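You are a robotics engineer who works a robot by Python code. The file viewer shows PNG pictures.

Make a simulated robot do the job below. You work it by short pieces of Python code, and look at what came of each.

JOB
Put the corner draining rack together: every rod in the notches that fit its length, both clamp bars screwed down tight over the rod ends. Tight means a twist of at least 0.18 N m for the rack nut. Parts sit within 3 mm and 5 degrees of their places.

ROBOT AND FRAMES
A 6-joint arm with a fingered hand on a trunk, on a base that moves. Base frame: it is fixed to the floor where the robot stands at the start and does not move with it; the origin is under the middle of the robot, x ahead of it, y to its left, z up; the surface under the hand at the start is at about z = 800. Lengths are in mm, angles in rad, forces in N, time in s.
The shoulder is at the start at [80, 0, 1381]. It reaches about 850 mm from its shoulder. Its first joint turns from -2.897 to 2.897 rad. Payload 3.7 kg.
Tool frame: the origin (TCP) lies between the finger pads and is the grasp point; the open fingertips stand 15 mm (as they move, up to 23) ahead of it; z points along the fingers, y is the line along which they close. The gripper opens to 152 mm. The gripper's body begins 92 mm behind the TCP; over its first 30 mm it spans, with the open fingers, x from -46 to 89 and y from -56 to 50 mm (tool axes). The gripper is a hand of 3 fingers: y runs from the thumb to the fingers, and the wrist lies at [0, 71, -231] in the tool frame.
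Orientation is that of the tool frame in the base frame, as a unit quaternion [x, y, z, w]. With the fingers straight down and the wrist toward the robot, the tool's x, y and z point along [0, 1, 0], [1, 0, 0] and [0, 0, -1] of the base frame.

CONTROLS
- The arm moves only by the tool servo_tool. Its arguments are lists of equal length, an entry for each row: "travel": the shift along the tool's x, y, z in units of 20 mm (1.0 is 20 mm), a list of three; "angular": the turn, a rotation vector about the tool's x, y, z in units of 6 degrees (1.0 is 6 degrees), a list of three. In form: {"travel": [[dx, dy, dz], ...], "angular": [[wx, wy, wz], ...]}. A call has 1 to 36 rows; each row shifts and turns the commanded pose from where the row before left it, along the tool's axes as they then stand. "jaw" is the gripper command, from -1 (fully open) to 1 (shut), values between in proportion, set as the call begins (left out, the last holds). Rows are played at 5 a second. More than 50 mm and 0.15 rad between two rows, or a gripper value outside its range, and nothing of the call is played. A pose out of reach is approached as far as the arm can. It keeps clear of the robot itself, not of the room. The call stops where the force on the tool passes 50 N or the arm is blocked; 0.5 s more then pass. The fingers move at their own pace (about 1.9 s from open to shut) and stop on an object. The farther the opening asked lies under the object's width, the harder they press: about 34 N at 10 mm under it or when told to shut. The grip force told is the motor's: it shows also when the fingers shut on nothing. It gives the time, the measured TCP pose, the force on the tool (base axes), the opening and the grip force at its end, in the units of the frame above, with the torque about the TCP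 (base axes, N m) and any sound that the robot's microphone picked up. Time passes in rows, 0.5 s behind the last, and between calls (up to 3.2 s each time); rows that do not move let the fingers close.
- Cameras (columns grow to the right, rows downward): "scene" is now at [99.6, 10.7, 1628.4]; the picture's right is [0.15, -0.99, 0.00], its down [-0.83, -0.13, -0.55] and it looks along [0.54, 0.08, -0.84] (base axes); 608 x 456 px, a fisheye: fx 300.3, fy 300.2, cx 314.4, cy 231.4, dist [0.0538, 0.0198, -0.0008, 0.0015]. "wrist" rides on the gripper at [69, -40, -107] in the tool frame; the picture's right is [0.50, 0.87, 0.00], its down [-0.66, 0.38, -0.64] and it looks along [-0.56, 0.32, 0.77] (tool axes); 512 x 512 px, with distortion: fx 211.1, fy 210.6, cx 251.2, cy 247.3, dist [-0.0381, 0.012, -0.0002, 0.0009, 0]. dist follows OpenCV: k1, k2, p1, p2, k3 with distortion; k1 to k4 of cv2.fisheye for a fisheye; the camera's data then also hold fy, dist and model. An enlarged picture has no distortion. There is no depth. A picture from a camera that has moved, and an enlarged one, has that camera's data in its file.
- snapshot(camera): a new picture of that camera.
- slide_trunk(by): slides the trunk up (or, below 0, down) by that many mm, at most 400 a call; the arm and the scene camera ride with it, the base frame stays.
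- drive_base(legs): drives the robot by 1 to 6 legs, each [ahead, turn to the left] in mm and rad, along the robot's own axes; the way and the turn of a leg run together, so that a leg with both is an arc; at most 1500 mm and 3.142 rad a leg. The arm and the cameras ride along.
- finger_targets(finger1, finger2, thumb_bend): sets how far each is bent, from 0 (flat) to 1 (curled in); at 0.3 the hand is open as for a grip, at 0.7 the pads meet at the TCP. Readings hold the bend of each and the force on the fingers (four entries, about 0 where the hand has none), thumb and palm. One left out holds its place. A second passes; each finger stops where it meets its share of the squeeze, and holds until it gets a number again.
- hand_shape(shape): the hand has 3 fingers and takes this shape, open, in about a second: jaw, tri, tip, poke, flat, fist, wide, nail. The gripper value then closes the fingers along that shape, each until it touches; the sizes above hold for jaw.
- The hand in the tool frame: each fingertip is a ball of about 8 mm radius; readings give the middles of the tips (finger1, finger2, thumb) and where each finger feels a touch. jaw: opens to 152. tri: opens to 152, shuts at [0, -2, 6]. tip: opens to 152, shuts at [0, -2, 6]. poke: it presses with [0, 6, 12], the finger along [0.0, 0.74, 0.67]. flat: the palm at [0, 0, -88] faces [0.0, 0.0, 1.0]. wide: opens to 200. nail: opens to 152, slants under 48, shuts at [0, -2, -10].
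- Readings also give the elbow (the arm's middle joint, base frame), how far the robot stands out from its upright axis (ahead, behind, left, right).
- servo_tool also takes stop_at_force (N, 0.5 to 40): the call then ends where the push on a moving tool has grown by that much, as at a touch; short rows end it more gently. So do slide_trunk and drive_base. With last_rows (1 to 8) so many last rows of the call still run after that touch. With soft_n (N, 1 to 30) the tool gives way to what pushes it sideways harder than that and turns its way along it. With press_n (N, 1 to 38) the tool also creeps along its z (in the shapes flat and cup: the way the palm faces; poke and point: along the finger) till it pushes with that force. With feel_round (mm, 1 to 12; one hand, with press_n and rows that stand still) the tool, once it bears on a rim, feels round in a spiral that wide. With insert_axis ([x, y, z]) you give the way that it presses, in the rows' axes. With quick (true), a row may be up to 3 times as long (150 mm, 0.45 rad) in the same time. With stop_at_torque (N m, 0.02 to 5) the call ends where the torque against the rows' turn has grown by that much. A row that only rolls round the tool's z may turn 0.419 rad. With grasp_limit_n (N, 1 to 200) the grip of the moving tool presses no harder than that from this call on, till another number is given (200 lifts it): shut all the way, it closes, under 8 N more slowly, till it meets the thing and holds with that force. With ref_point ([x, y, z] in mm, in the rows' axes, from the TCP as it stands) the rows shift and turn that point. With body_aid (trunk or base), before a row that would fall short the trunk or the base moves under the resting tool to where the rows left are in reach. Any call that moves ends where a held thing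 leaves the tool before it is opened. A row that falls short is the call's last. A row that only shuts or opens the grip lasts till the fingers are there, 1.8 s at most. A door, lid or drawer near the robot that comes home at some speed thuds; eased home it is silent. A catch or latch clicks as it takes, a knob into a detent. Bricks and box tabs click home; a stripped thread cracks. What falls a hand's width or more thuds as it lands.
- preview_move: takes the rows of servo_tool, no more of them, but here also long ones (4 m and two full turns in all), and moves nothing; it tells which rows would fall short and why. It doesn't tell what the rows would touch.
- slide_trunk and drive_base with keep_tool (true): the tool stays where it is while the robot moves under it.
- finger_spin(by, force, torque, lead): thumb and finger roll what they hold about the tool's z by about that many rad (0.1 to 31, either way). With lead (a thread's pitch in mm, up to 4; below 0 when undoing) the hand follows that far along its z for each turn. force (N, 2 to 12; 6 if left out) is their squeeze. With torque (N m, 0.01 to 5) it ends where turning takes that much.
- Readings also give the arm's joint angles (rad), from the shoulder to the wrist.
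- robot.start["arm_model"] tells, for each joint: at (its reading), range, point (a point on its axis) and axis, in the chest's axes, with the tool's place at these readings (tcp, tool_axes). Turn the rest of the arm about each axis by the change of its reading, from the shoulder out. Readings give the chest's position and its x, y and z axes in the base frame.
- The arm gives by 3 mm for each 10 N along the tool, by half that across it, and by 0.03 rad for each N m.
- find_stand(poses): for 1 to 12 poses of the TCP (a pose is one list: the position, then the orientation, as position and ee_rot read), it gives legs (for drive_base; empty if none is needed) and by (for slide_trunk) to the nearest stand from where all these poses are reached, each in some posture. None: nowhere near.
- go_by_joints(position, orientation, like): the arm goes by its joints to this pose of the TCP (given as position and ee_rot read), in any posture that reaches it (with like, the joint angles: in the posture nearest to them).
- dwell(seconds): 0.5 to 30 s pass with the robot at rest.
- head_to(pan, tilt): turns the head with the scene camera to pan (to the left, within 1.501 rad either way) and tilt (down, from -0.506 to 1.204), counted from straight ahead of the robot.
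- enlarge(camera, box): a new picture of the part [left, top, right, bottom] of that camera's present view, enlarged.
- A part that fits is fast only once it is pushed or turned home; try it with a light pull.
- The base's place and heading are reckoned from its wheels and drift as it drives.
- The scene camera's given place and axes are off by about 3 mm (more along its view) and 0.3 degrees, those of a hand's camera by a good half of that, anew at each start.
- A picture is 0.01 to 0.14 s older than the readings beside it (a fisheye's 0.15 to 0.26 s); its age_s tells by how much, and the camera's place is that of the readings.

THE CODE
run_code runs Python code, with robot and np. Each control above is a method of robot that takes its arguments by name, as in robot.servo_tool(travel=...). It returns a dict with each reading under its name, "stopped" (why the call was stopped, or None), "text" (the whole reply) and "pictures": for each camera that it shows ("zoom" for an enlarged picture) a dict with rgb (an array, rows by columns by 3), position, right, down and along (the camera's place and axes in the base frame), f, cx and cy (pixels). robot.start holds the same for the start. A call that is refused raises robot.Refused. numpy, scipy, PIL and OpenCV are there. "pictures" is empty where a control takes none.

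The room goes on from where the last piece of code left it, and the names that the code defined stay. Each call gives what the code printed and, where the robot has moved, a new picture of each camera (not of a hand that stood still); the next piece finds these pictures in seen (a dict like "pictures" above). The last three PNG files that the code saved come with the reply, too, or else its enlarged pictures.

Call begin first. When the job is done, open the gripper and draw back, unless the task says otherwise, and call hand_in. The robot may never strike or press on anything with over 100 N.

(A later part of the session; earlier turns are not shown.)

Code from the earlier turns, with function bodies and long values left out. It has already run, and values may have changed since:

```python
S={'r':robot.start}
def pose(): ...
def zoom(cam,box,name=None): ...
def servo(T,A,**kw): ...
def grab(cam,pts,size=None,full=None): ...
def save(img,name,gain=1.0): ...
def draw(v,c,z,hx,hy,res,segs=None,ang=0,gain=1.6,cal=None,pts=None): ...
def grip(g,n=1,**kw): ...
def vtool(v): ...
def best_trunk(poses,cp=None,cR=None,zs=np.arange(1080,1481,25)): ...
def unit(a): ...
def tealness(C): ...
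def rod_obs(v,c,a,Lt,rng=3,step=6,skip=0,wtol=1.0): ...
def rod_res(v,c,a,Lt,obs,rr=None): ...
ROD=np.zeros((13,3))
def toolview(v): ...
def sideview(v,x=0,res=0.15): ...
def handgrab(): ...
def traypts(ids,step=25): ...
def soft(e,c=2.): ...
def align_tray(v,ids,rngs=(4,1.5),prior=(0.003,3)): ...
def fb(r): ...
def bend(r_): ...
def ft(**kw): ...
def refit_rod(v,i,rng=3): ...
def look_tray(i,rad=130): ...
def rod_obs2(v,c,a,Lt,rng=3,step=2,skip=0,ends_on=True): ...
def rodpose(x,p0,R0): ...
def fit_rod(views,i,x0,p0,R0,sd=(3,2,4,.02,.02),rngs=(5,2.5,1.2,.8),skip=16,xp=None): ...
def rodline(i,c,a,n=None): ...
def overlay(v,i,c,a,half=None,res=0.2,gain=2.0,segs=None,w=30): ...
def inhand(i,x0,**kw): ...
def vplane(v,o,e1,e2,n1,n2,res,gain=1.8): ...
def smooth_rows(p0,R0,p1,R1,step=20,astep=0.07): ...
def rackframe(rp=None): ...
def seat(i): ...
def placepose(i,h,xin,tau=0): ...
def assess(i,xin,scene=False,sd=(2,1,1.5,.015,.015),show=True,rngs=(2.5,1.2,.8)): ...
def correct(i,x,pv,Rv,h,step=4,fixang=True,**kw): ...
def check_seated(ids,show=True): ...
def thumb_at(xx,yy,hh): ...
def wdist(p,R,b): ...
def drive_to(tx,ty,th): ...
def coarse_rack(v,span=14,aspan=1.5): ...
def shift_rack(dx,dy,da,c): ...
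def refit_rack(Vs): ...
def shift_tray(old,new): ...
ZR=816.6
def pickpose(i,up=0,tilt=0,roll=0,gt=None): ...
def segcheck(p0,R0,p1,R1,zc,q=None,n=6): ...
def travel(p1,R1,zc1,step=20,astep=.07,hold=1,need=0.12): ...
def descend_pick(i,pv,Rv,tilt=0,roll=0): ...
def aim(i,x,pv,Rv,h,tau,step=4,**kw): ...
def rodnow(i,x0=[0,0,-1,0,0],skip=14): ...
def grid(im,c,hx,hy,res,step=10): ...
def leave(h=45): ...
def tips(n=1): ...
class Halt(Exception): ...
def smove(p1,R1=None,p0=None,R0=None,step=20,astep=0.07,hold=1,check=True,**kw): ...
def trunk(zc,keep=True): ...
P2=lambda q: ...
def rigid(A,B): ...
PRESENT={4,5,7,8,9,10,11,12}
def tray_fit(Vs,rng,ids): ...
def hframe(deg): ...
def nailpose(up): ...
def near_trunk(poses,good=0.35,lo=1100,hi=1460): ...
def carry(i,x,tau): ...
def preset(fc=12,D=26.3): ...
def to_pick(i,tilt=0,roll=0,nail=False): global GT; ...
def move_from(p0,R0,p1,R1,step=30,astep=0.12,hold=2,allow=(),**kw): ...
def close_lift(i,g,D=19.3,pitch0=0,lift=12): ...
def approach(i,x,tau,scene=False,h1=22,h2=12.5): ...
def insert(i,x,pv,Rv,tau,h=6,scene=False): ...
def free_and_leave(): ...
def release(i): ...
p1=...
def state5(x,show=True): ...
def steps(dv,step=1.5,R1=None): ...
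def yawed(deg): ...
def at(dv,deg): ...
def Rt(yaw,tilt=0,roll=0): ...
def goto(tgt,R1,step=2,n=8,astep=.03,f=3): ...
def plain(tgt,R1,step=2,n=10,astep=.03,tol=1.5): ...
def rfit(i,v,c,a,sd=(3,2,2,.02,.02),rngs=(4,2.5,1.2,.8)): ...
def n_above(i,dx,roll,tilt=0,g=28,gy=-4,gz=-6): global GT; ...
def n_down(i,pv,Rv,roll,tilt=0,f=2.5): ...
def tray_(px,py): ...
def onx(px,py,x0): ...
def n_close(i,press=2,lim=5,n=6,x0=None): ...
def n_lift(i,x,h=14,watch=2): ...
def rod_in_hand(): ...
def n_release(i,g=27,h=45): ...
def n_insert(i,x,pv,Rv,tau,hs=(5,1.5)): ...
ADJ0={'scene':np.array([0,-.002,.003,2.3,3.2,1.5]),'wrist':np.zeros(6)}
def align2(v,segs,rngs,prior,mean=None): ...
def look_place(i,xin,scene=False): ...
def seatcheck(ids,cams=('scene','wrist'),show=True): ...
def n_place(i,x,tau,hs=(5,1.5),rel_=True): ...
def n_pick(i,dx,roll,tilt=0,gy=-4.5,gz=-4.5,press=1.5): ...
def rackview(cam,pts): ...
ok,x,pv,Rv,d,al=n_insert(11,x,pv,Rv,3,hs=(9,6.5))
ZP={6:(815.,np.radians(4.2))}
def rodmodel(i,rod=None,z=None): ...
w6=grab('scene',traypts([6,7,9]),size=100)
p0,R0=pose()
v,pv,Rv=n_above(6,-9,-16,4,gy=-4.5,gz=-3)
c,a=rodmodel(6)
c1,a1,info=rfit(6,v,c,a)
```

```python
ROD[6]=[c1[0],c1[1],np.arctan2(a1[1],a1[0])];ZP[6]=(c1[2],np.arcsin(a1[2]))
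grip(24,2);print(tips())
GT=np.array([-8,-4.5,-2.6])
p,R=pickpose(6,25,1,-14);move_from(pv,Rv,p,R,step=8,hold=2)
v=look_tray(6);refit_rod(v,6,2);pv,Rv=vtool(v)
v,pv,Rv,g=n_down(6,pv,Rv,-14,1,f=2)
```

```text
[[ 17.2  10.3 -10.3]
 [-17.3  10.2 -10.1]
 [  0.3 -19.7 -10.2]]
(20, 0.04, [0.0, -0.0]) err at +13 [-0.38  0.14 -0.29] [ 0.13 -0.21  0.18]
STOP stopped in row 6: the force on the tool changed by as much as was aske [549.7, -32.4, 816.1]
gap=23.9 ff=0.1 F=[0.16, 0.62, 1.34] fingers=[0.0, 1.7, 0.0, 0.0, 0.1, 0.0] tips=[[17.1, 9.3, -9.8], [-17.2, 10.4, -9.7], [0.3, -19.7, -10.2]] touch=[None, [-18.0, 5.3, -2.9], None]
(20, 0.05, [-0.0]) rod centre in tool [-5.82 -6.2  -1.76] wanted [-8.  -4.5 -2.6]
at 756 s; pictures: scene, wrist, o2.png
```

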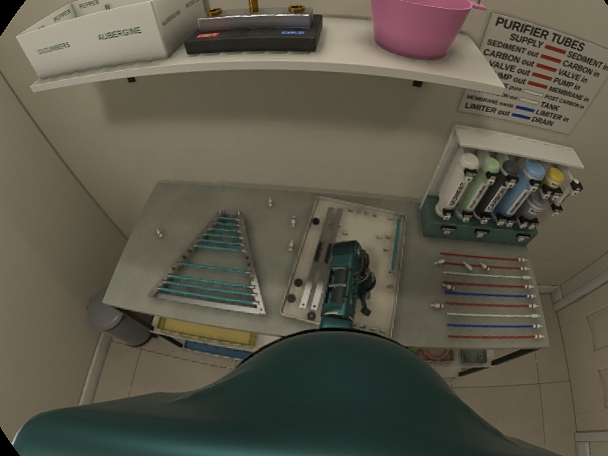

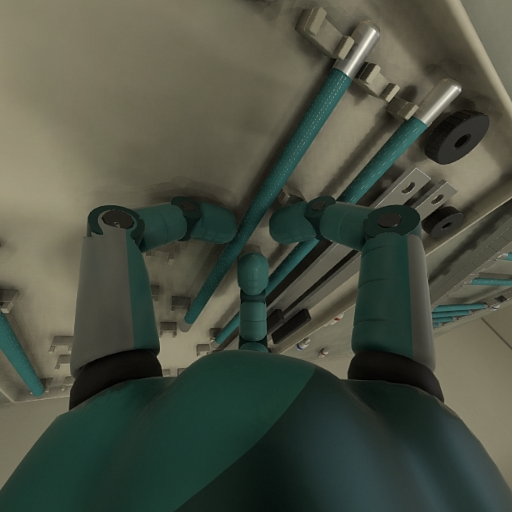

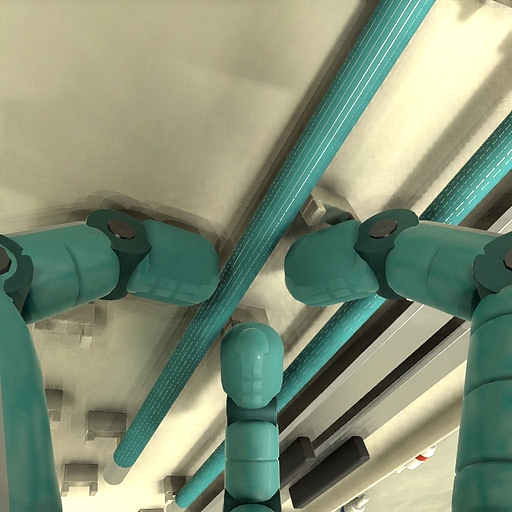

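```python
p0,R0=pose();r=move_from(p0,R0,p0+R0@np.array([2.5,-0.5,0.8]),R0,step=1.2,stop_at_force=2);print(fb(r))
x=n_close(6,press=1.5,x0=[-8,-6,-4,0,.05])
x=n_lift(6,x,h=16,watch=2)
```

```text
STOP stopped in row 4: the force on the tool changed by as much as was aske [547.8, -31.7, 816.1]
gap=23.7 ff=0.0 F=[-0.5, -0.7, 1.7] fingers=[0.0, 1.7, 0.0, 0.0, 0.0, 0.0] tips=[[17.1, 9.3, -9.8], [-17.6, 9.3, -9.4], [0.3, -19.7, -10.2]] touch=[None, [-19.3, 4.4, -2.2], None]
None [549.2, -32.2, 813.3] gap=0.2 ff=5.0 F=[-0.03, -0.32, 0.61] fingers=[0.0, 0.0, 0.0, 0.0, 0.0, 0.0] tips=[[7.4, 3.9, -9.6], [-6.5, 3.1, -10.0], [-0.1, -6.6, -9.1]] touch=None
inhand [-6.67 -5.89 -1.27] [0.82 8.05] [('w', 53, 47, [(1, 0.0)])]
[547.9, -31.2, 828.9] gap=0.2 ff=4.7 F=[0.6, -0.5, 0.5] fingers=[0.1, 0.0, 0.1, 0.1, 0.0, 0.0] tips=[[7.4, 3.9, -9.6], [-6.5, 3.1, -10.0], [-0.1, -6.6, -9.1]] touch=None
760.9 inhand [-6.15 -9.48  4.59] [ 0.32 12.45] [('w', 51, 39, [(1, 0.0)])]
763.9 inhand [ -4.63 -10.5    8.07] [ 2.08 14.57] [('w', 51, 49, [(1, 0.0)])]
gap=0.2 ff=5.0 F=[-0.02, 0.07, -0.14] fingers=[0.0, 0.0, 0.0, 0.0, 0.0, 0.1] tips=[[7.4, 3.9, -9.6], [-6.5, 3.1, -10.0], [-0.1, -6.6, -9.1]] touch=None
at 764 s; pictures: scene, wrist, o2.png
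```

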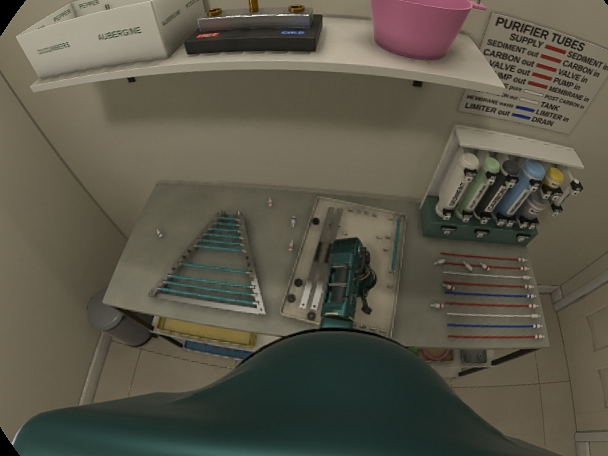

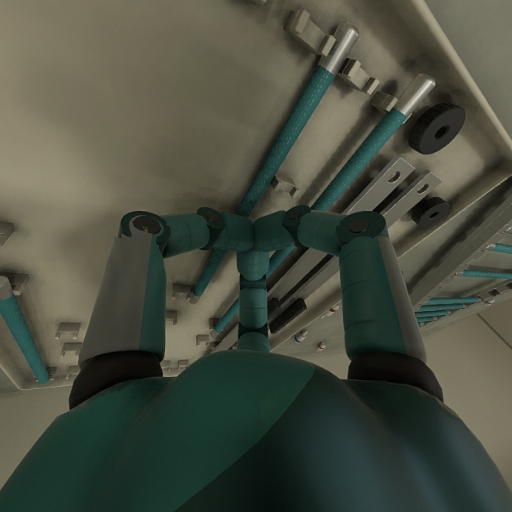

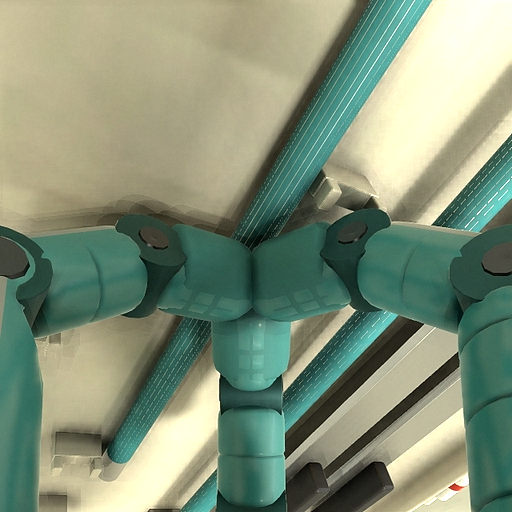

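```python
p0,R0=pose();r=smove(p0+[0,0,22],Rt(83,0,-8),step=8);r=grip(40,2)
ZP[6]=(809.,0.01)
v=look_tray(6);print(v['q'],v['adj'])
c,a=rodmodel(6);c1,a1,info=rfit(6,v,c,a,sd=(4,4,3,.04,.04),rngs=(7,5,3.5,2.5,1.2,.8));print(c,c1,np.degrees([np.arctan2(a1[1],a1[0]),np.arcsin(a1[2])]),info)
save(draw(v,(560,-35),812,125,70,.2),'o1.png');save(overlay(v,6,c1,a1,w=35),'o2.png')
```

```text
(30, 0.11, [0.0, -0.0]) [ 0.   -0.   -0.   -0.43  0.24  1.08]
[555.   -38.25 809.  ] [556.14 -34.14 806.38] [-5.18  0.22] [('w', 129, 127, [(-1, 0.0), (1, -0.0)])]
at 767 s; pictures: scene, wrist, o1.png, o2.png
```

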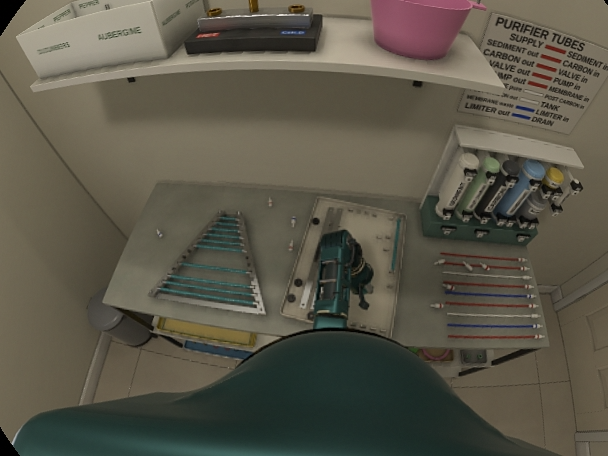

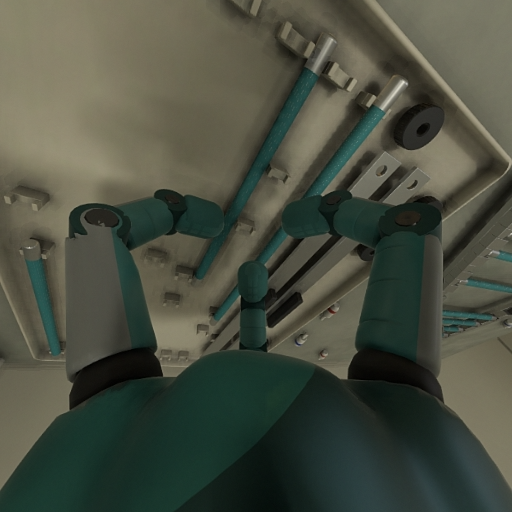

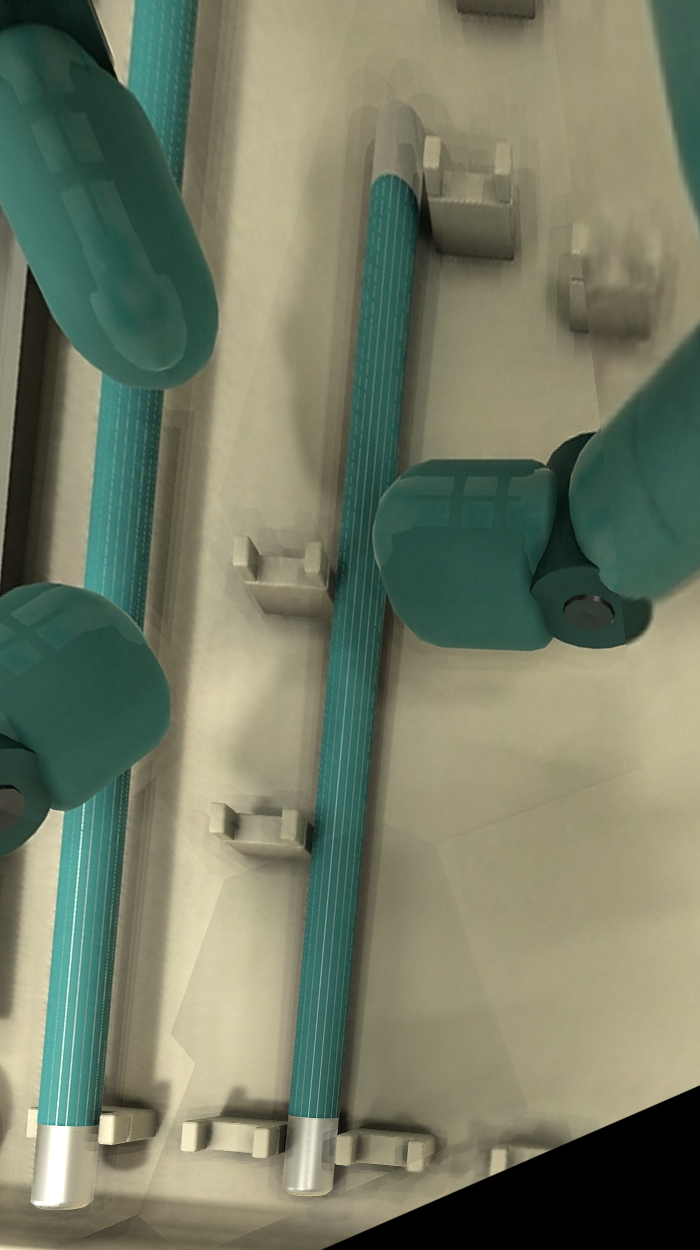

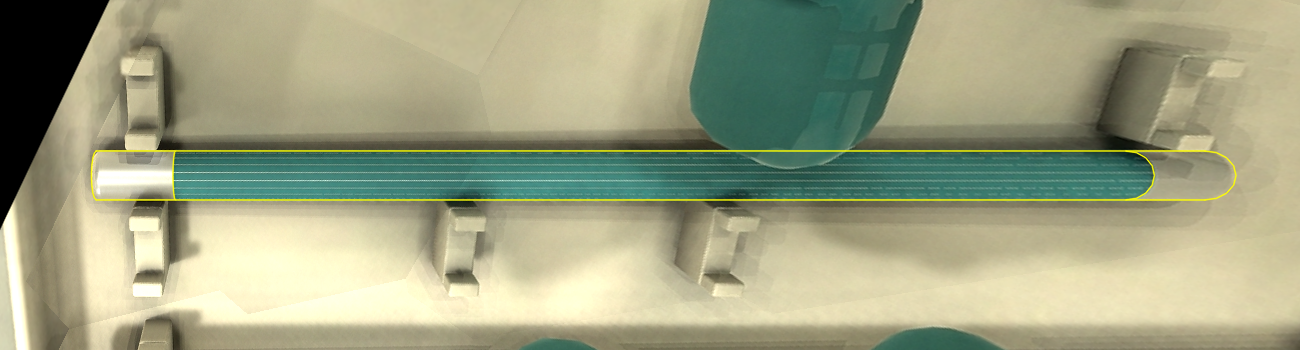

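```python
ROD[6]=[c1[0],c1[1],np.arctan2(a1[1],a1[0])];ZP[6]=(807.,0.)
def n_close(i,press=2,lim=5,n=6,x0=None):
    r=servo([[0,0,0]]*n,[[0,0,0]]*n,jaw=1,grasp_limit_n=lim,**({'press_n':press} if press else {}));print(r['stopped'],r['position'],fb(r))
    save(zoom('wrist',[150,130,360,320])['rgb'],'o2.png',2)
    if r['finger_gap']<3: raise Halt('shut on nothing')
    x,sd,info,v=inhand(i,[GT[0],-6,-5,0,0] if x0 is None else x0,sd=(3,2,3,.04,.08),rngs=(6,4,2.5,1.2,.8));print('inhand',x[:3],np.degrees(x[3:]),info)
    return x
p0,R0=pose();smove(np.r_[p0[:2],870],step=12)
v,pv,Rv=n_above(6,-64,-3,0,g=25,gy=-4.7,gz=-4.5)
v,pv,Rv,g=n_down(6,pv,Rv,-3,0,f=2)
```

```text
trunk 1410.0 0.2955269969116614
(22, 0.04, []) [ 0.13  1.51 -0.81] [ 0.01 -0.02  0.02]
[556.14 -34.14  -0.09] (70, 0) [556.55 -33.64  -0.09]
err [-1.93  1.94 -0.02] [ 0.   -0.19  0.14]
(12, 0.06, []) err at +13 [ 1.41 -0.89  0.95] [-0.06 -0.2   0.2 ]
gap=25.0 ff=0.0 F=[0.18, -0.65, 1.04] fingers=[0.1, 0.0, 0.0, 0.0, 1.0, 0.1] tips=[[18.0, 10.6, -10.2], [-18.0, 9.3, -9.6], [-0.1, -21.1, -9.8]] touch=[None, None, [0.6, -21.2, -2.0]]
(14, 0.03, []) rod centre in tool [64.59 -6.52 -4.06] wanted [64.  -4.7 -4.5]
at 775 s; pictures: scene, wrist, o3.png, o2.png
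```

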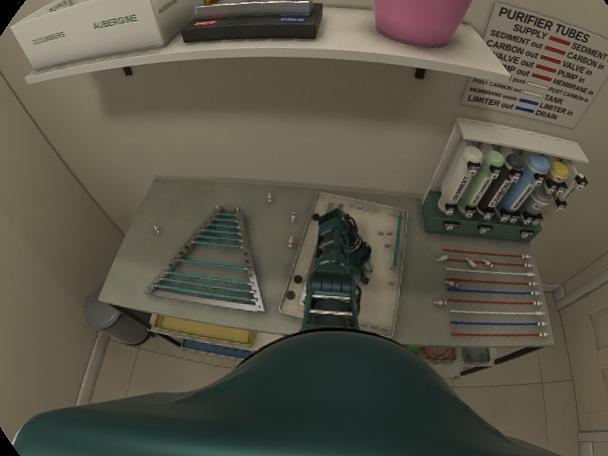

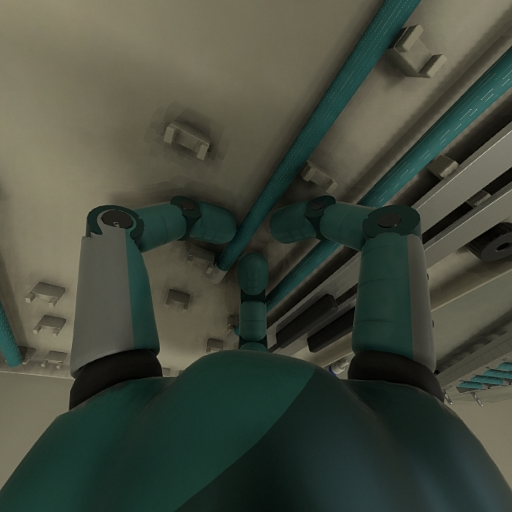

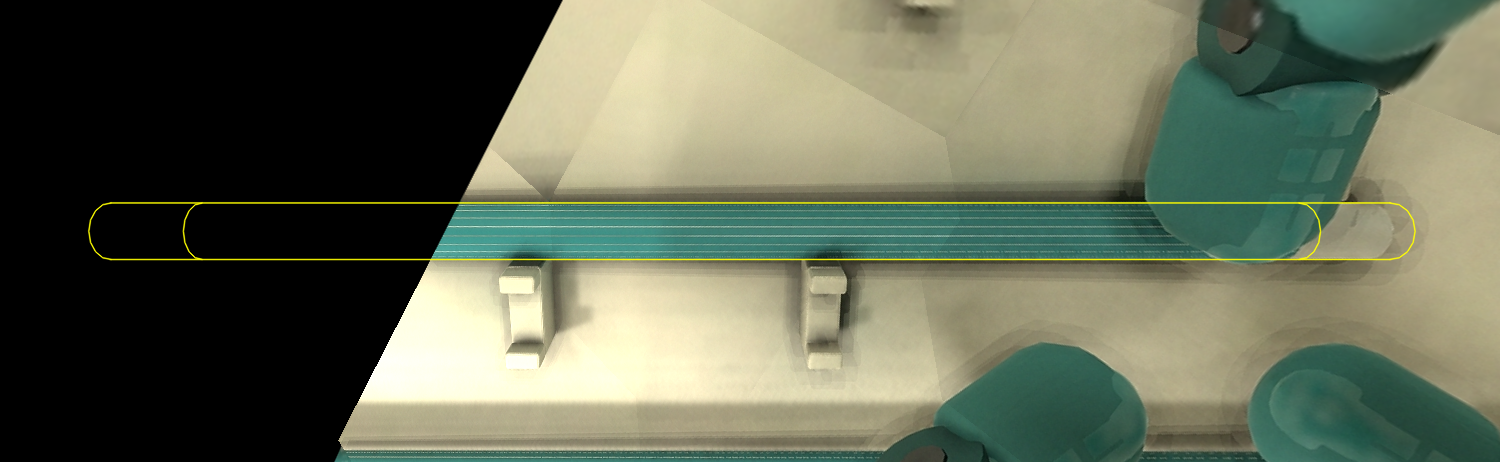

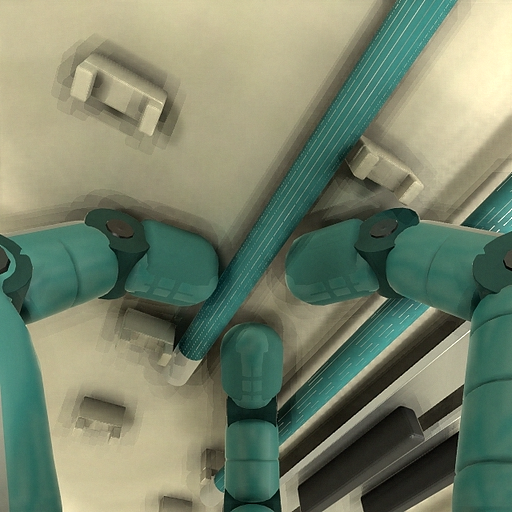

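```python
x=n_close(6,press=2,x0=[66,-6,-4,0,0])
x=n_lift(6,x,h=20,watch=1)
c,a=rodpose(x,*pose());print(c,np.degrees(np.arcsin(a[2])),c+111*a)
```

```text
None [620.1, -34.5, 802.4] gap=7.9 ff=5.1 F=[0.08, 0.2, 2.3] fingers=[0.0, 6.2, 0.0, 0.1, 5.9, 0.0] tips=[[7.0, 3.1, -10.5], [-7.2, 3.7, -9.3], [-0.1, -18.0, -10.4]] touch=[None, [-2.3, 1.6, -7.3], [-0.4, -11.7, -7.3]]
inhand [65.54 -7.55 -3.09] [-0.58  1.07] [('w', 48, 47, [(-1, -0.0)])]
[620.3, -35.3, 822.2] gap=7.6 ff=5.1 F=[-0.3, -0.3, 0.1] fingers=[7.8, 0.0, 0.0, 0.0, 5.1, 0.0] tips=[[7.0, 3.1, -10.5], [-7.2, 3.7, -9.3], [-0.1, -18.0, -10.4]] touch=[[1.7, 1.0, -5.2], None, [0.4, -12.3, -6.8]]
779.5 inhand [63.33 -8.27  3.69] [-1.36  5.49] [('w', 54, 54, [(-1, -0.0)])]
gap=7.6 ff=5.1 F=[-0.3, -0.3, 0.1] fingers=[7.8, 0.0, 0.0, 0.0, 5.1, 0.0] tips=[[7.0, 3.1, -10.5], [-7.2, 3.7, -9.3], [-0.1, -18.0, -10.4]] touch=[[1.7, 1.0, -5.2], None, [0.4, -12.3, -6.8]]
[556.48 -37.26 818.24] -5.388566201316697 [446.3  -28.74 807.82]
at 780 s; pictures: scene, wrist, o2.png
```

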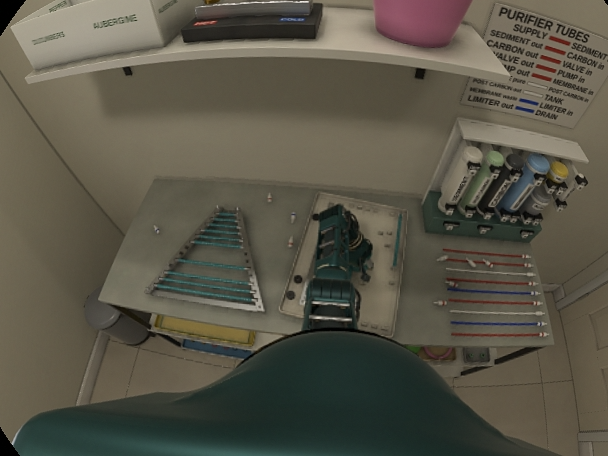

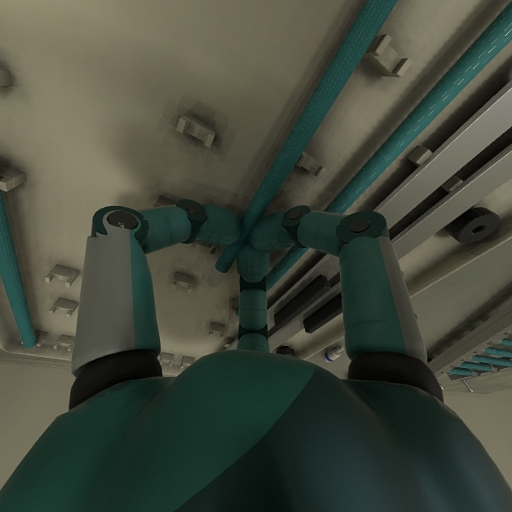

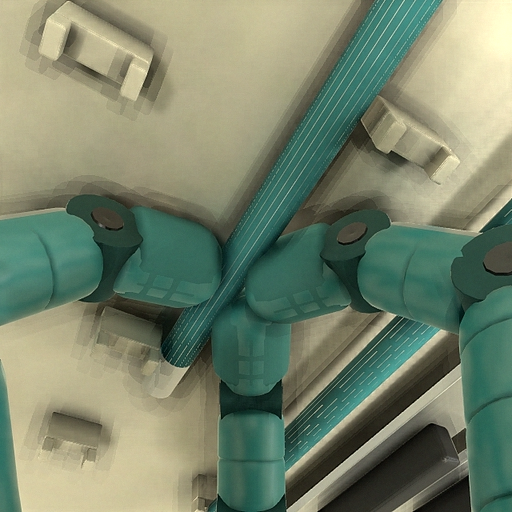

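```python
p0,R0=pose();u=np.array([np.cos(ROD[6,2]),np.sin(ROD[6,2]),0]);lft=np.array([-u[1],u[0],0])
r=move_from(p0,R0,p0+u*61+lft*2.5,R0,step=5,stop_at_force=3);print(r['position'],fb(r))
assert np.linalg.norm(np.array(r['position'])-p0)>55
p1,_=pose();r=move_from(p1,R0,p1-[0,0,19],R0,step=3,stop_at_force=2);print(r['position'],fb(r))
x,sd,info,v=inhand(6,[64,-7,-3,0,0.01],sd=(3,2,3,.04,.08),rngs=(6,4,2.5,1.2,.8));c,a=rodpose(x,*pose());print(x,c,np.degrees(np.arcsin(a[2])),info)
save(zoom('wrist',[130,110,380,330])['rgb'],'o2.png',2)
```

```text
[653.8, -36.3, 823.5] gap=7.6 ff=5.0 F=[0.4, 0.0, -0.9] fingers=[7.7, 0.1, 0.0, 0.1, 5.1, 0.0] tips=[[7.0, 3.1, -10.5], [-7.2, 3.7, -9.3], [-0.1, -18.0, -10.4]] touch=[[1.9, 1.1, -4.9], None, [-0.5, -12.1, -6.9]]
Traceback (most recent call last):
  File "code135", line 3, in <module>
    assert np.linalg.norm(np.array(r['position'])-p0)>55
           ^^^^^^^^^^^^^^^^^^^^^^^^^^^^^^^^^^^^^^^^^^^^^
AssertionError
at 782 s; pictures: scene, wrist
```

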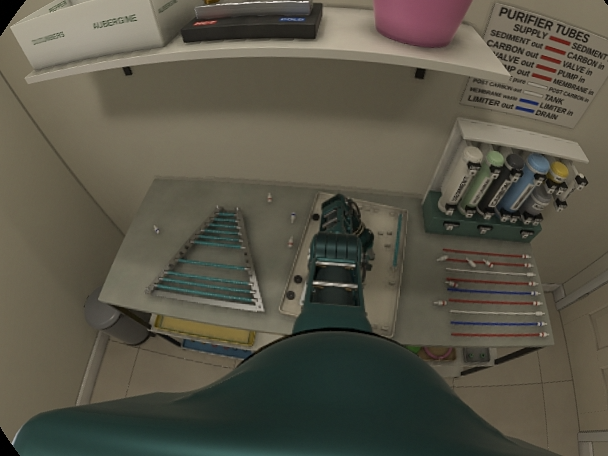

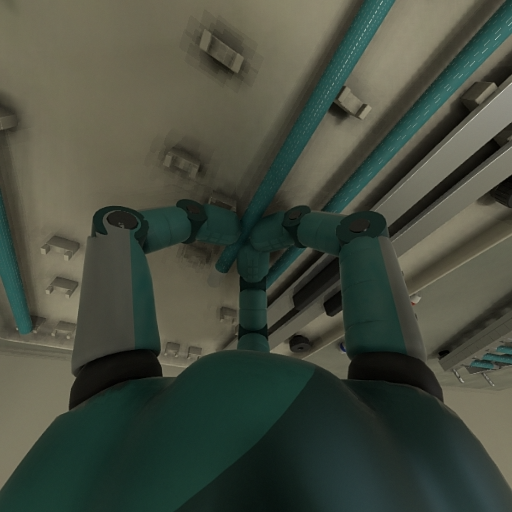

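```python
print([ (k,S['r'][k]) for k in S['r'] if 'out of reach' in k],S['r']['joint angles'],S['r']['chest position'])
tgt=p0+u*61+lft*2.5
zc,s=near_trunk([(pose()[0],R0),(tgt,R0),(tgt-[0,0,20],R0),(tgt+[0,0,10],R0)],good=.24);print(zc,s)
trunk(zc);p1,_=pose();print(p1)
r=move_from(p1,R0,tgt,R0,step=5,stop_at_force=3);print(r['position'],fb(r))
assert np.linalg.norm(np.array(r['position'])-tgt)<4
p1,_=pose();r=move_from(p1,R0,np.r_[p1[:2],803],R0,step=3,stop_at_force=2);print(r['position'],fb(r))
x,sd,info,v=inhand(6,[64,-7,-3,0,0.01],sd=(3,2,3,.04,.08),rngs=(6,4,2.5,1.2,.8));c,a=rodpose(x,*pose());print(x,c,np.degrees(np.arcsin(a[2])),info)
save(zoom('wrist',[130,110,380,330])['rgb'],'o2.png',2)
```

```text
[('out of reach, approached as far as the arm can', 'row 8 (row 8: the arm is stretched; short by 5.0 mm and 0.0 rad)')] [-0.054, 0.812, 0.0, 0.314, -0.663, -1.316, -1.175] [89.5, -12.3, 1410.8]
1340.0 0.2857124101595417
[654.1 -36.2 823.1]
[681.4, -39.5, 821.6] gap=7.6 ff=4.8 F=[0.33, -0.13, -0.68] fingers=[7.3, 0.1, 0.1, 0.0, 4.9, 0.0] tips=[[7.0, 3.1, -10.5], [-7.2, 3.7, -9.3], [-0.1, -18.0, -10.4]] touch=[[2.0, 0.8, -6.2], None, [0.1, -11.5, -7.3]]
[680.5, -38.5, 803.6] gap=7.5 ff=4.4 F=[-0.31, 0.07, 0.32] fingers=[0.0, 0.0, 0.0, 0.0, 5.3, 0.0] tips=[[7.0, 3.1, -10.5], [-7.2, 3.7, -9.3], [-0.1, -18.0, -10.4]] touch=[None, None, [0.0, -12.4, -7.1]]
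[63.5  -7.56 -2.78 -0.01 -0.01] [616.57 -40.07 806.28] 0.5855291637670608 [('w', 43, 40, [(-1, -0.0)])]
at 787 s; pictures: scene, wrist, o2.png
```

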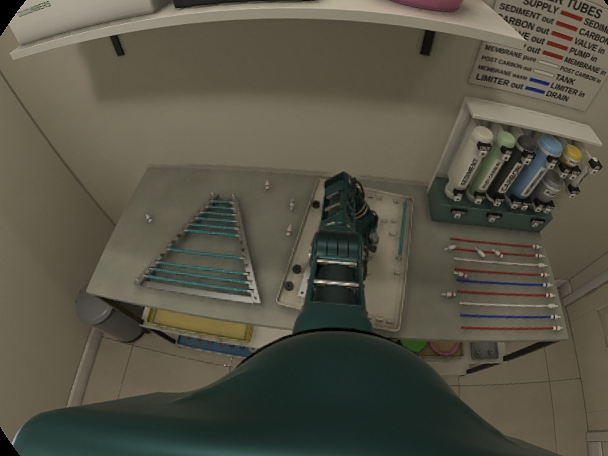

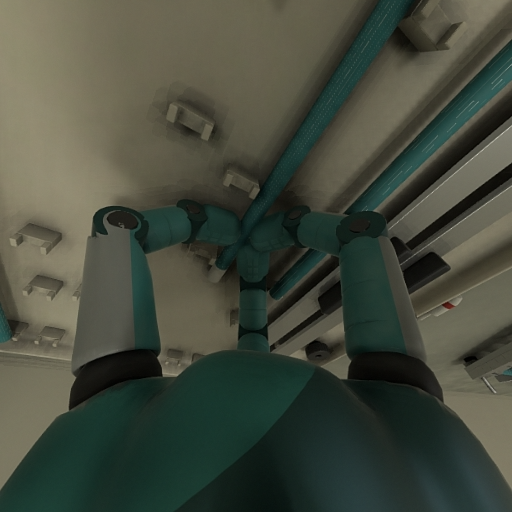

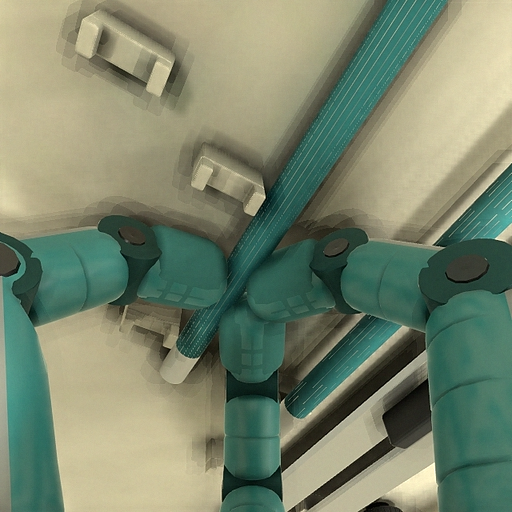

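```python
ROD[6]=[616.6,-40,np.radians(-5)]
r=grip(25,3);p0,R0=pose();r=move_from(p0,R0,p0+[0,0,14],R0,step=3,hold=0,stop_at_force=3);r=smove(p0+[0,0,35],R0,step=10)
GT=np.array([3,-5.5,-4.5]);p,R=pickpose(6,30,0,-3);r=smove(p,R,step=15,hold=2)
v=look_tray(6);print(v['q'],v['adj'][3:]);print(refit_rod(v,6,4),ROD[6]);pv,Rv=vtool(v);save(overlay(v,6,*rodmodel(6),res=.2,w=40),'o3.png')
GT[0]=np.clip(620-ROD[6,0],-8,8);print(GT)
v,pv,Rv,g=n_down(6,pv,Rv,-3,0,f=2)
assert g[2]<-2.8
x=n_close(6,press=2,x0=[GT[0],-6,-4,0,0])
x=n_lift(6,x,h=20,watch=2)
```

```text
(26, 0.04, []) [ 0.03  0.3  -1.71]
(82, 2) [615.94 -38.27  -0.07]
[ 4.06 -5.5  -4.5 ]
(12, 0.05, []) err at +13 [0.22 0.52 0.12] [-0.07 -0.26 -0.29]
gap=26.2 ff=0.1 F=[0.02, -0.04, 0.29] fingers=[0.1, 0.1, 0.1, 0.0, 0.0, 0.0] tips=[[18.3, 8.9, -9.7], [-18.6, 11.1, -10.1], [0.1, -20.7, -10.3]] touch=None
(16, 0.02, []) rod centre in tool [ 4.72 -5.86 -4.16] wanted [ 4.06 -5.5  -4.5 ]
None [621.4, -35.2, 801.7] gap=9.2 ff=4.8 F=[0.08, 0.13, 1.84] fingers=[6.9, 6.0, 0.1, 0.1, 5.1, 0.1] tips=[[7.7, 3.1, -10.3], [-8.3, 4.3, -9.7], [-0.1, -18.0, -10.9]] touch=[[1.6, 1.8, -5.3], [-3.8, 3.0, -4.8], [0.4, -11.6, -7.8]]
inhand [ 4.43 -6.51 -4.19] [-0.94  0.07] [('w', 96, 90, [(-1, -0.0), (1, 0.0)])]
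[622.2, -33.9, 822.4] gap=8.3 ff=5.3 F=[0.0, 0.6, -1.2] fingers=[0.1, 0.0, 0.1, 0.0, 4.0, 0.1] tips=[[7.7, 3.1, -10.3], [-8.3, 4.3, -9.7], [0.3, -16.8, -9.3]] touch=[None, None, [0.5, -11.6, -8.3]]
800.3 inhand [ 4.26 -6.59 -2.96] [-1.66 -0.78] [('w', 101, 101, [(-1, 0.0), (1, -0.0)])]
803.3 inhand [ 4.19 -6.63 -3.09] [-1.7  -0.88] [('w', 103, 103, [(-1, 0.0), (1, -0.0)])]
gap=8.3 ff=5.1 F=[-0.06, 0.05, -0.33] fingers=[0.1, 0.0, 0.0, 0.1, 4.0, 0.1] tips=[[7.7, 3.1, -10.3], [-8.3, 4.3, -9.7], [0.3, -16.8, -9.3]] touch=[None, None, [0.0, -10.7, -7.8]]
at 803 s; pictures: scene, wrist, o3.png, o2.png
```

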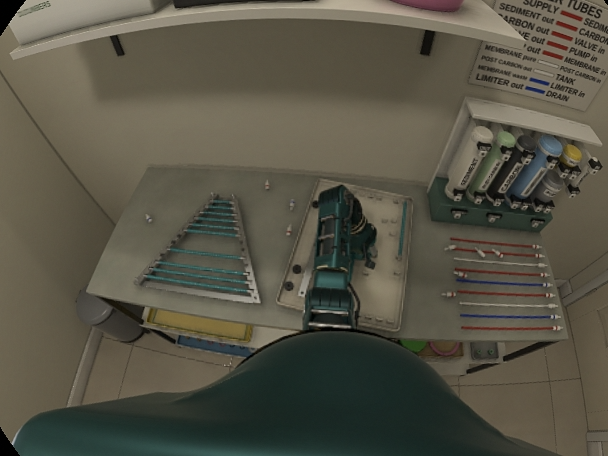

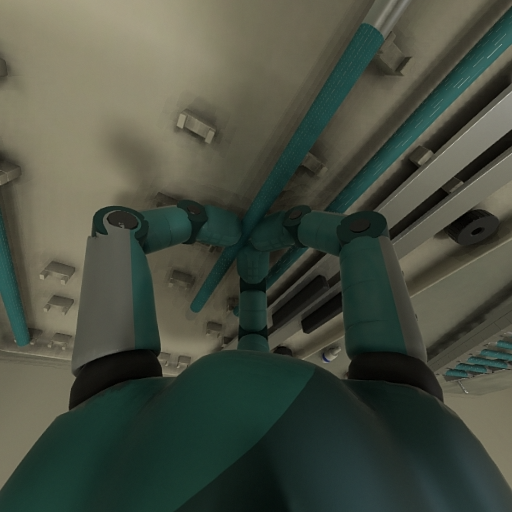

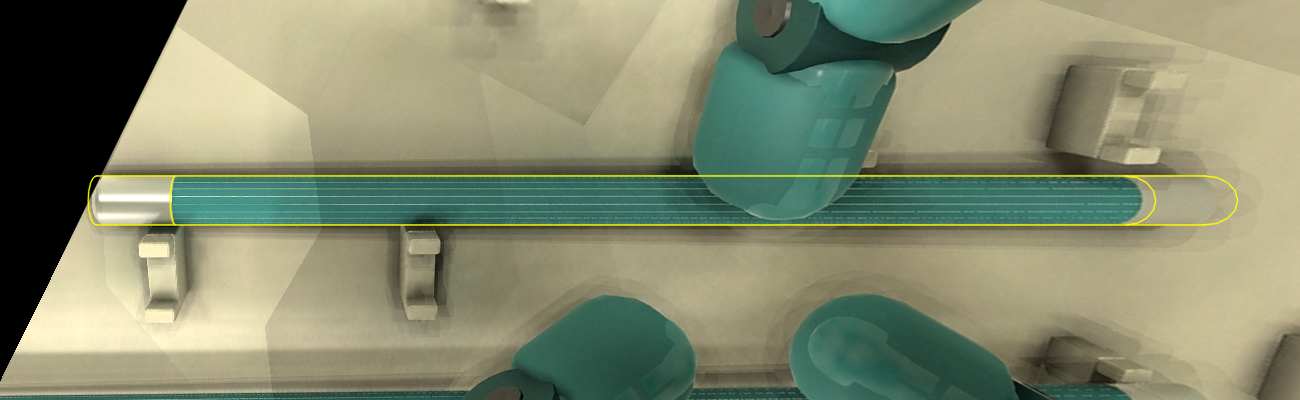

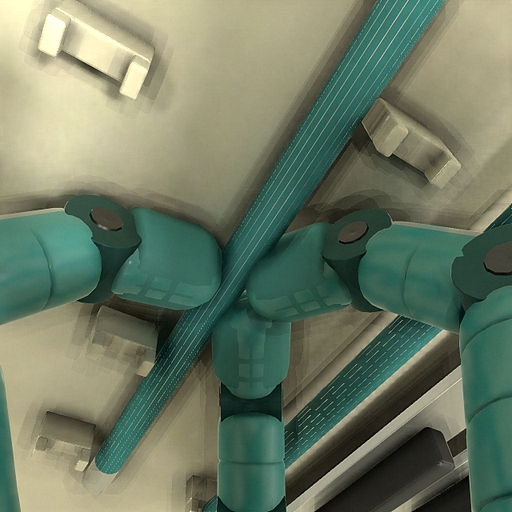

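```python
ok,x,pv,Rv,d,al=n_place(6,x,12,hs=(6.5,3.5))
```

```text
up [620.1, -36.1, 888.5] gap=8.3 ff=5.1 F=[-0.2, 0.0, -0.4] fingers=[0.0, 0.0, 0.0, 0.1, 4.0, 0.1] tips=[[7.7, 3.1, -10.3], [-8.3, 4.3, -9.7], [0.3, -16.8, -9.3]] touch=[None, None, [-0.3, -11.5, -8.2]]
   held? [ 4.32 -6.6  -2.86] [-1.67 -0.73] [('w', 100, 99, [(-1, 0.0), (1, -0.0)])]
trunk 1310.0 0.420883463115066
t=813.9 pos=[605.8, 402.7, 885.9] q=[0.724, -0.681, 0.074, -0.077] F=[-0.8, 0.5, -1.1] T=[-0.01, -0.01, 0.02] gap=8.2 ff=4.4 stop=None gap=8.2 ff=4.4 F=[-0.8, 0.5, -1.1] fingers=[6.7, 0.0, 0.1, 0.1, 4.0, 0.0] tips=[[7.7, 3.1, -10.3], [-8.3, 4.3, -9.7], [0.3, -16.8, -9.3]] touch=[[1.2, 1.3, -4.7], None, [0.7, -12.2, -7.0]]
inhand [ 4.2  -6.69 -2.71] [-1.92 -0.9 ] [0.35 0.16 0.53] [('w', 101, 100, [(-1, 0.01), (1, -0.0)])]
q [(23, 0.041, [0.5, -0.5, -1.1]), (70, 0.094, [1.5, 3.2, 0.7])] inhand [ 4.29 -6.72 -2.74] [-1.95 -0.94] sd [0.08 0.04 0.08] [('w', 101, 100, [(-1, 0.02), (1, -0.09)]), ('s', 58, 57, [(1, 0.23)])]
  rod vs seat: along -0.65 toward robot 1.22 height 21.50 | right end: near 1.11 h 21.49 | left end: near 1.33 h 21.51
q [(20, 0.029, [-0.0, -0.6, 0.2]), (70, 0.082, [1.9, 3.3, 0.8])] inhand [ 4.23 -6.75 -2.82] [-1.97 -1.01] sd [0.09 0.04 0.08] [('w', 101, 101, [(-1, 0.02), (1, -0.08)]), ('s', 59, 53, [(1, 0.72)])]
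  rod vs seat: along 0.02 toward robot 0.12 height 12.73 | right end: near 0.15 h 13.00 | left end: near 0.08 h 12.47
gap=8.2 ff=5.1 F=[-0.25, -0.33, -0.53] fingers=[6.9, 0.1, 0.0, 0.0, 4.0, 0.1] tips=[[7.7, 3.1, -10.3], [-8.3, 4.3, -9.7], [0.3, -16.8, -9.3]] touch=[[1.8, 1.2, -3.8], None, [1.6, -11.6, -6.6]]
q [(21, 0.032, [0.4, -0.4, -0.4]), (74, 0.084, [1.3, 3.7, 0.9])] inhand [ 4.33 -6.71 -2.65] [-1.94 -0.89] sd [0.09 0.04 0.08] [('w', 102, 102, [(-1, 0.02), (1, -0.09)]), ('s', 59, 49, [(1, 0.3)])]
  rod vs seat: along 0.87 toward robot -0.04 height 6.65 | right end: near -0.09 h 6.63 | left end: near 0.02 h 6.66
gap=8.2 ff=4.8 F=[0.24, -0.18, -0.73] fingers=[6.8, 0.1, 0.0, 0.1, 4.0, 0.1] tips=[[7.7, 3.1, -10.3], [-8.3, 4.3, -9.7], [0.3, -16.8, -9.3]] touch=[[2.2, 1.1, -4.1], None, [1.1, -12.7, -7.6]]
q [(22, 0.025, [-0.4, -0.2, -0.1]), (76, 0.084, [1.1, 3.7, 0.9])] inhand [ 4.37 -6.68 -2.54] [-1.9  -0.83] sd [0.09 0.04 0.08] [('w', 97, 96, [(-1, 0.01), (1, -0.09)]), ('s', 59, 52, [(1, 0.45)])]
  rod vs seat: along -0.60 toward robot 0.03 height 3.56 | right end: near 0.06 h 3.45 | left end: near 0.00 h 3.68
ok True
open gap=27.2 ff=0.0 F=[0.33, -0.03, -0.17] fingers=[0.0, 0.0, 0.0, 0.0, 0.1, 0.1] tips=[[18.7, 10.7, -10.5], [-18.9, 11.3, -9.1], [-0.4, -22.2, -10.0]] touch=None
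up [598.5, 408.2, 831.5] gap=27.2 ff=0.2 F=[0.3, 0.2, 0.0] fingers=[0.0, 0.0, 0.0, 0.1, 0.1, 0.0] tips=[[18.7, 10.7, -10.5], [-18.9, 11.3, -9.1], [-0.4, -22.2, -10.0]] touch=None
[(61, 0.077, [1.4, 3.7, 1.3]), (51, 0.046, [0.5, -0.9, -1.3])]
rod 6 offset [-0.76  0.01 -0.39] end heights [0.59 0.18] [('s', 98, 83, [(1, 0.24)]), ('w', 128, 128, [(-1, 0.05), (1, -0.14)])]
at 824 s; pictures: scene, wrist, o3.png, o1.png
```

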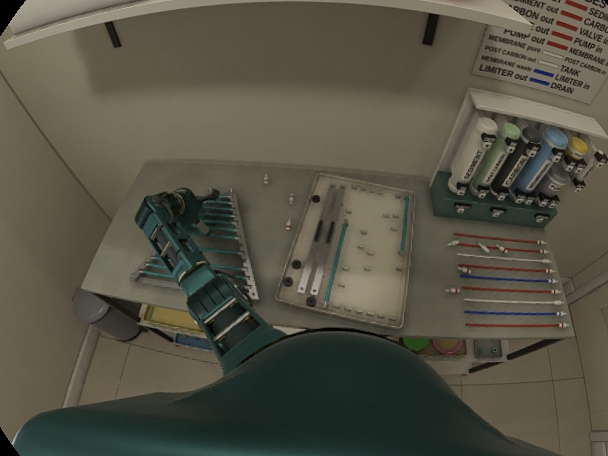

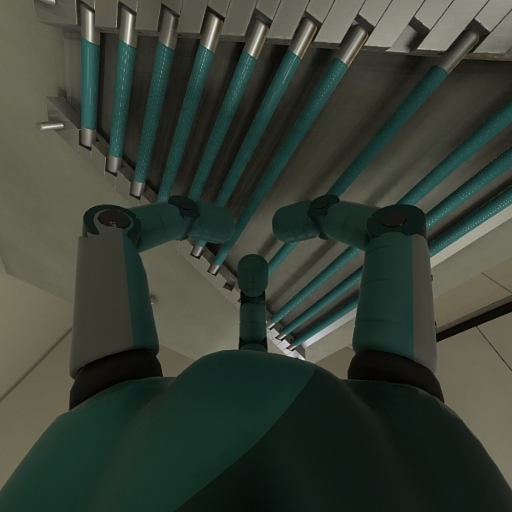

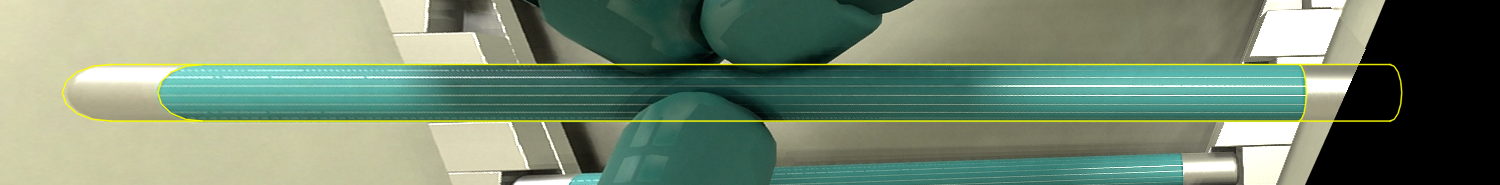

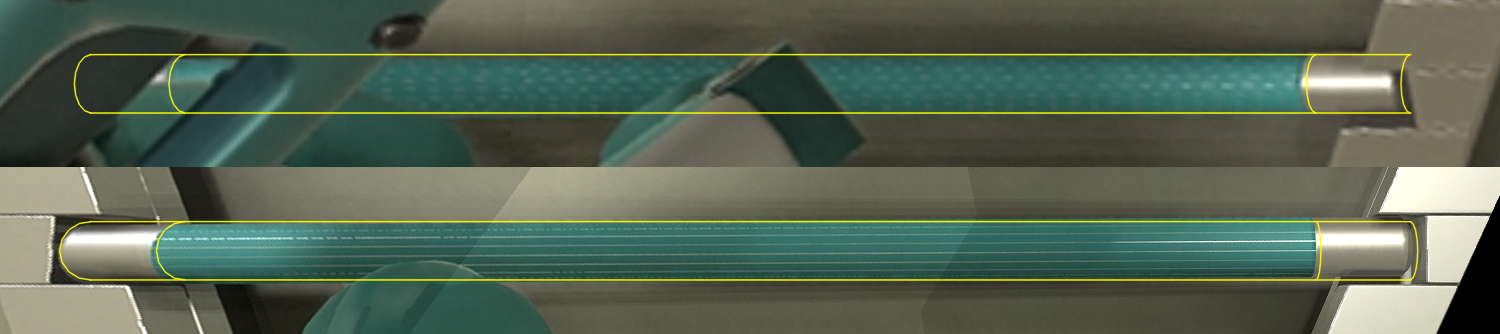

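```python
PRESENT.discard(6);ZP.pop(6)
def look_tray(i,rad=130):
    v=grab('wrist',traypts([i]),size=130);v['adj']=np.zeros(6);v['q']=None;return v
p0,R0=pose()
if p0[2]<878: smove(np.r_[p0[:2],885],step=15)
v,pv,Rv=n_above(9,1,-16,0,g=25,gy=-4.7,gz=-4)
c,a=rodmodel(9);print(rfit(9,v,c,a))
w=grab('wrist',np.array([[x_,y_,820.] for x_ in range(540,720,25) for y_ in range(-30,100,25)]),size=130)
save(np.hstack([grid(draw(w,(620,20),z_,90,70,.2),(620,20),90,70,.2) for z_ in (817,836)]),'o1.png')
```

```text
trunk 1440.0 0.2845735711277573
None [0. 0. 0.] [0. 0. 0.]
[588.31   6.91  -0.09] (110, 1) [584.64   6.89  -0.09]
err [ 2.62  0.76 -1.09] [ 0.06  0.19 -0.08]
(array([584.9 ,   7.68, 815.12]), array([ 1.  , -0.09,  0.01]), [('w', 101, 97, [(1, 0.0)])])
at 834 s; pictures: scene, wrist, o3.png, o1.png
```

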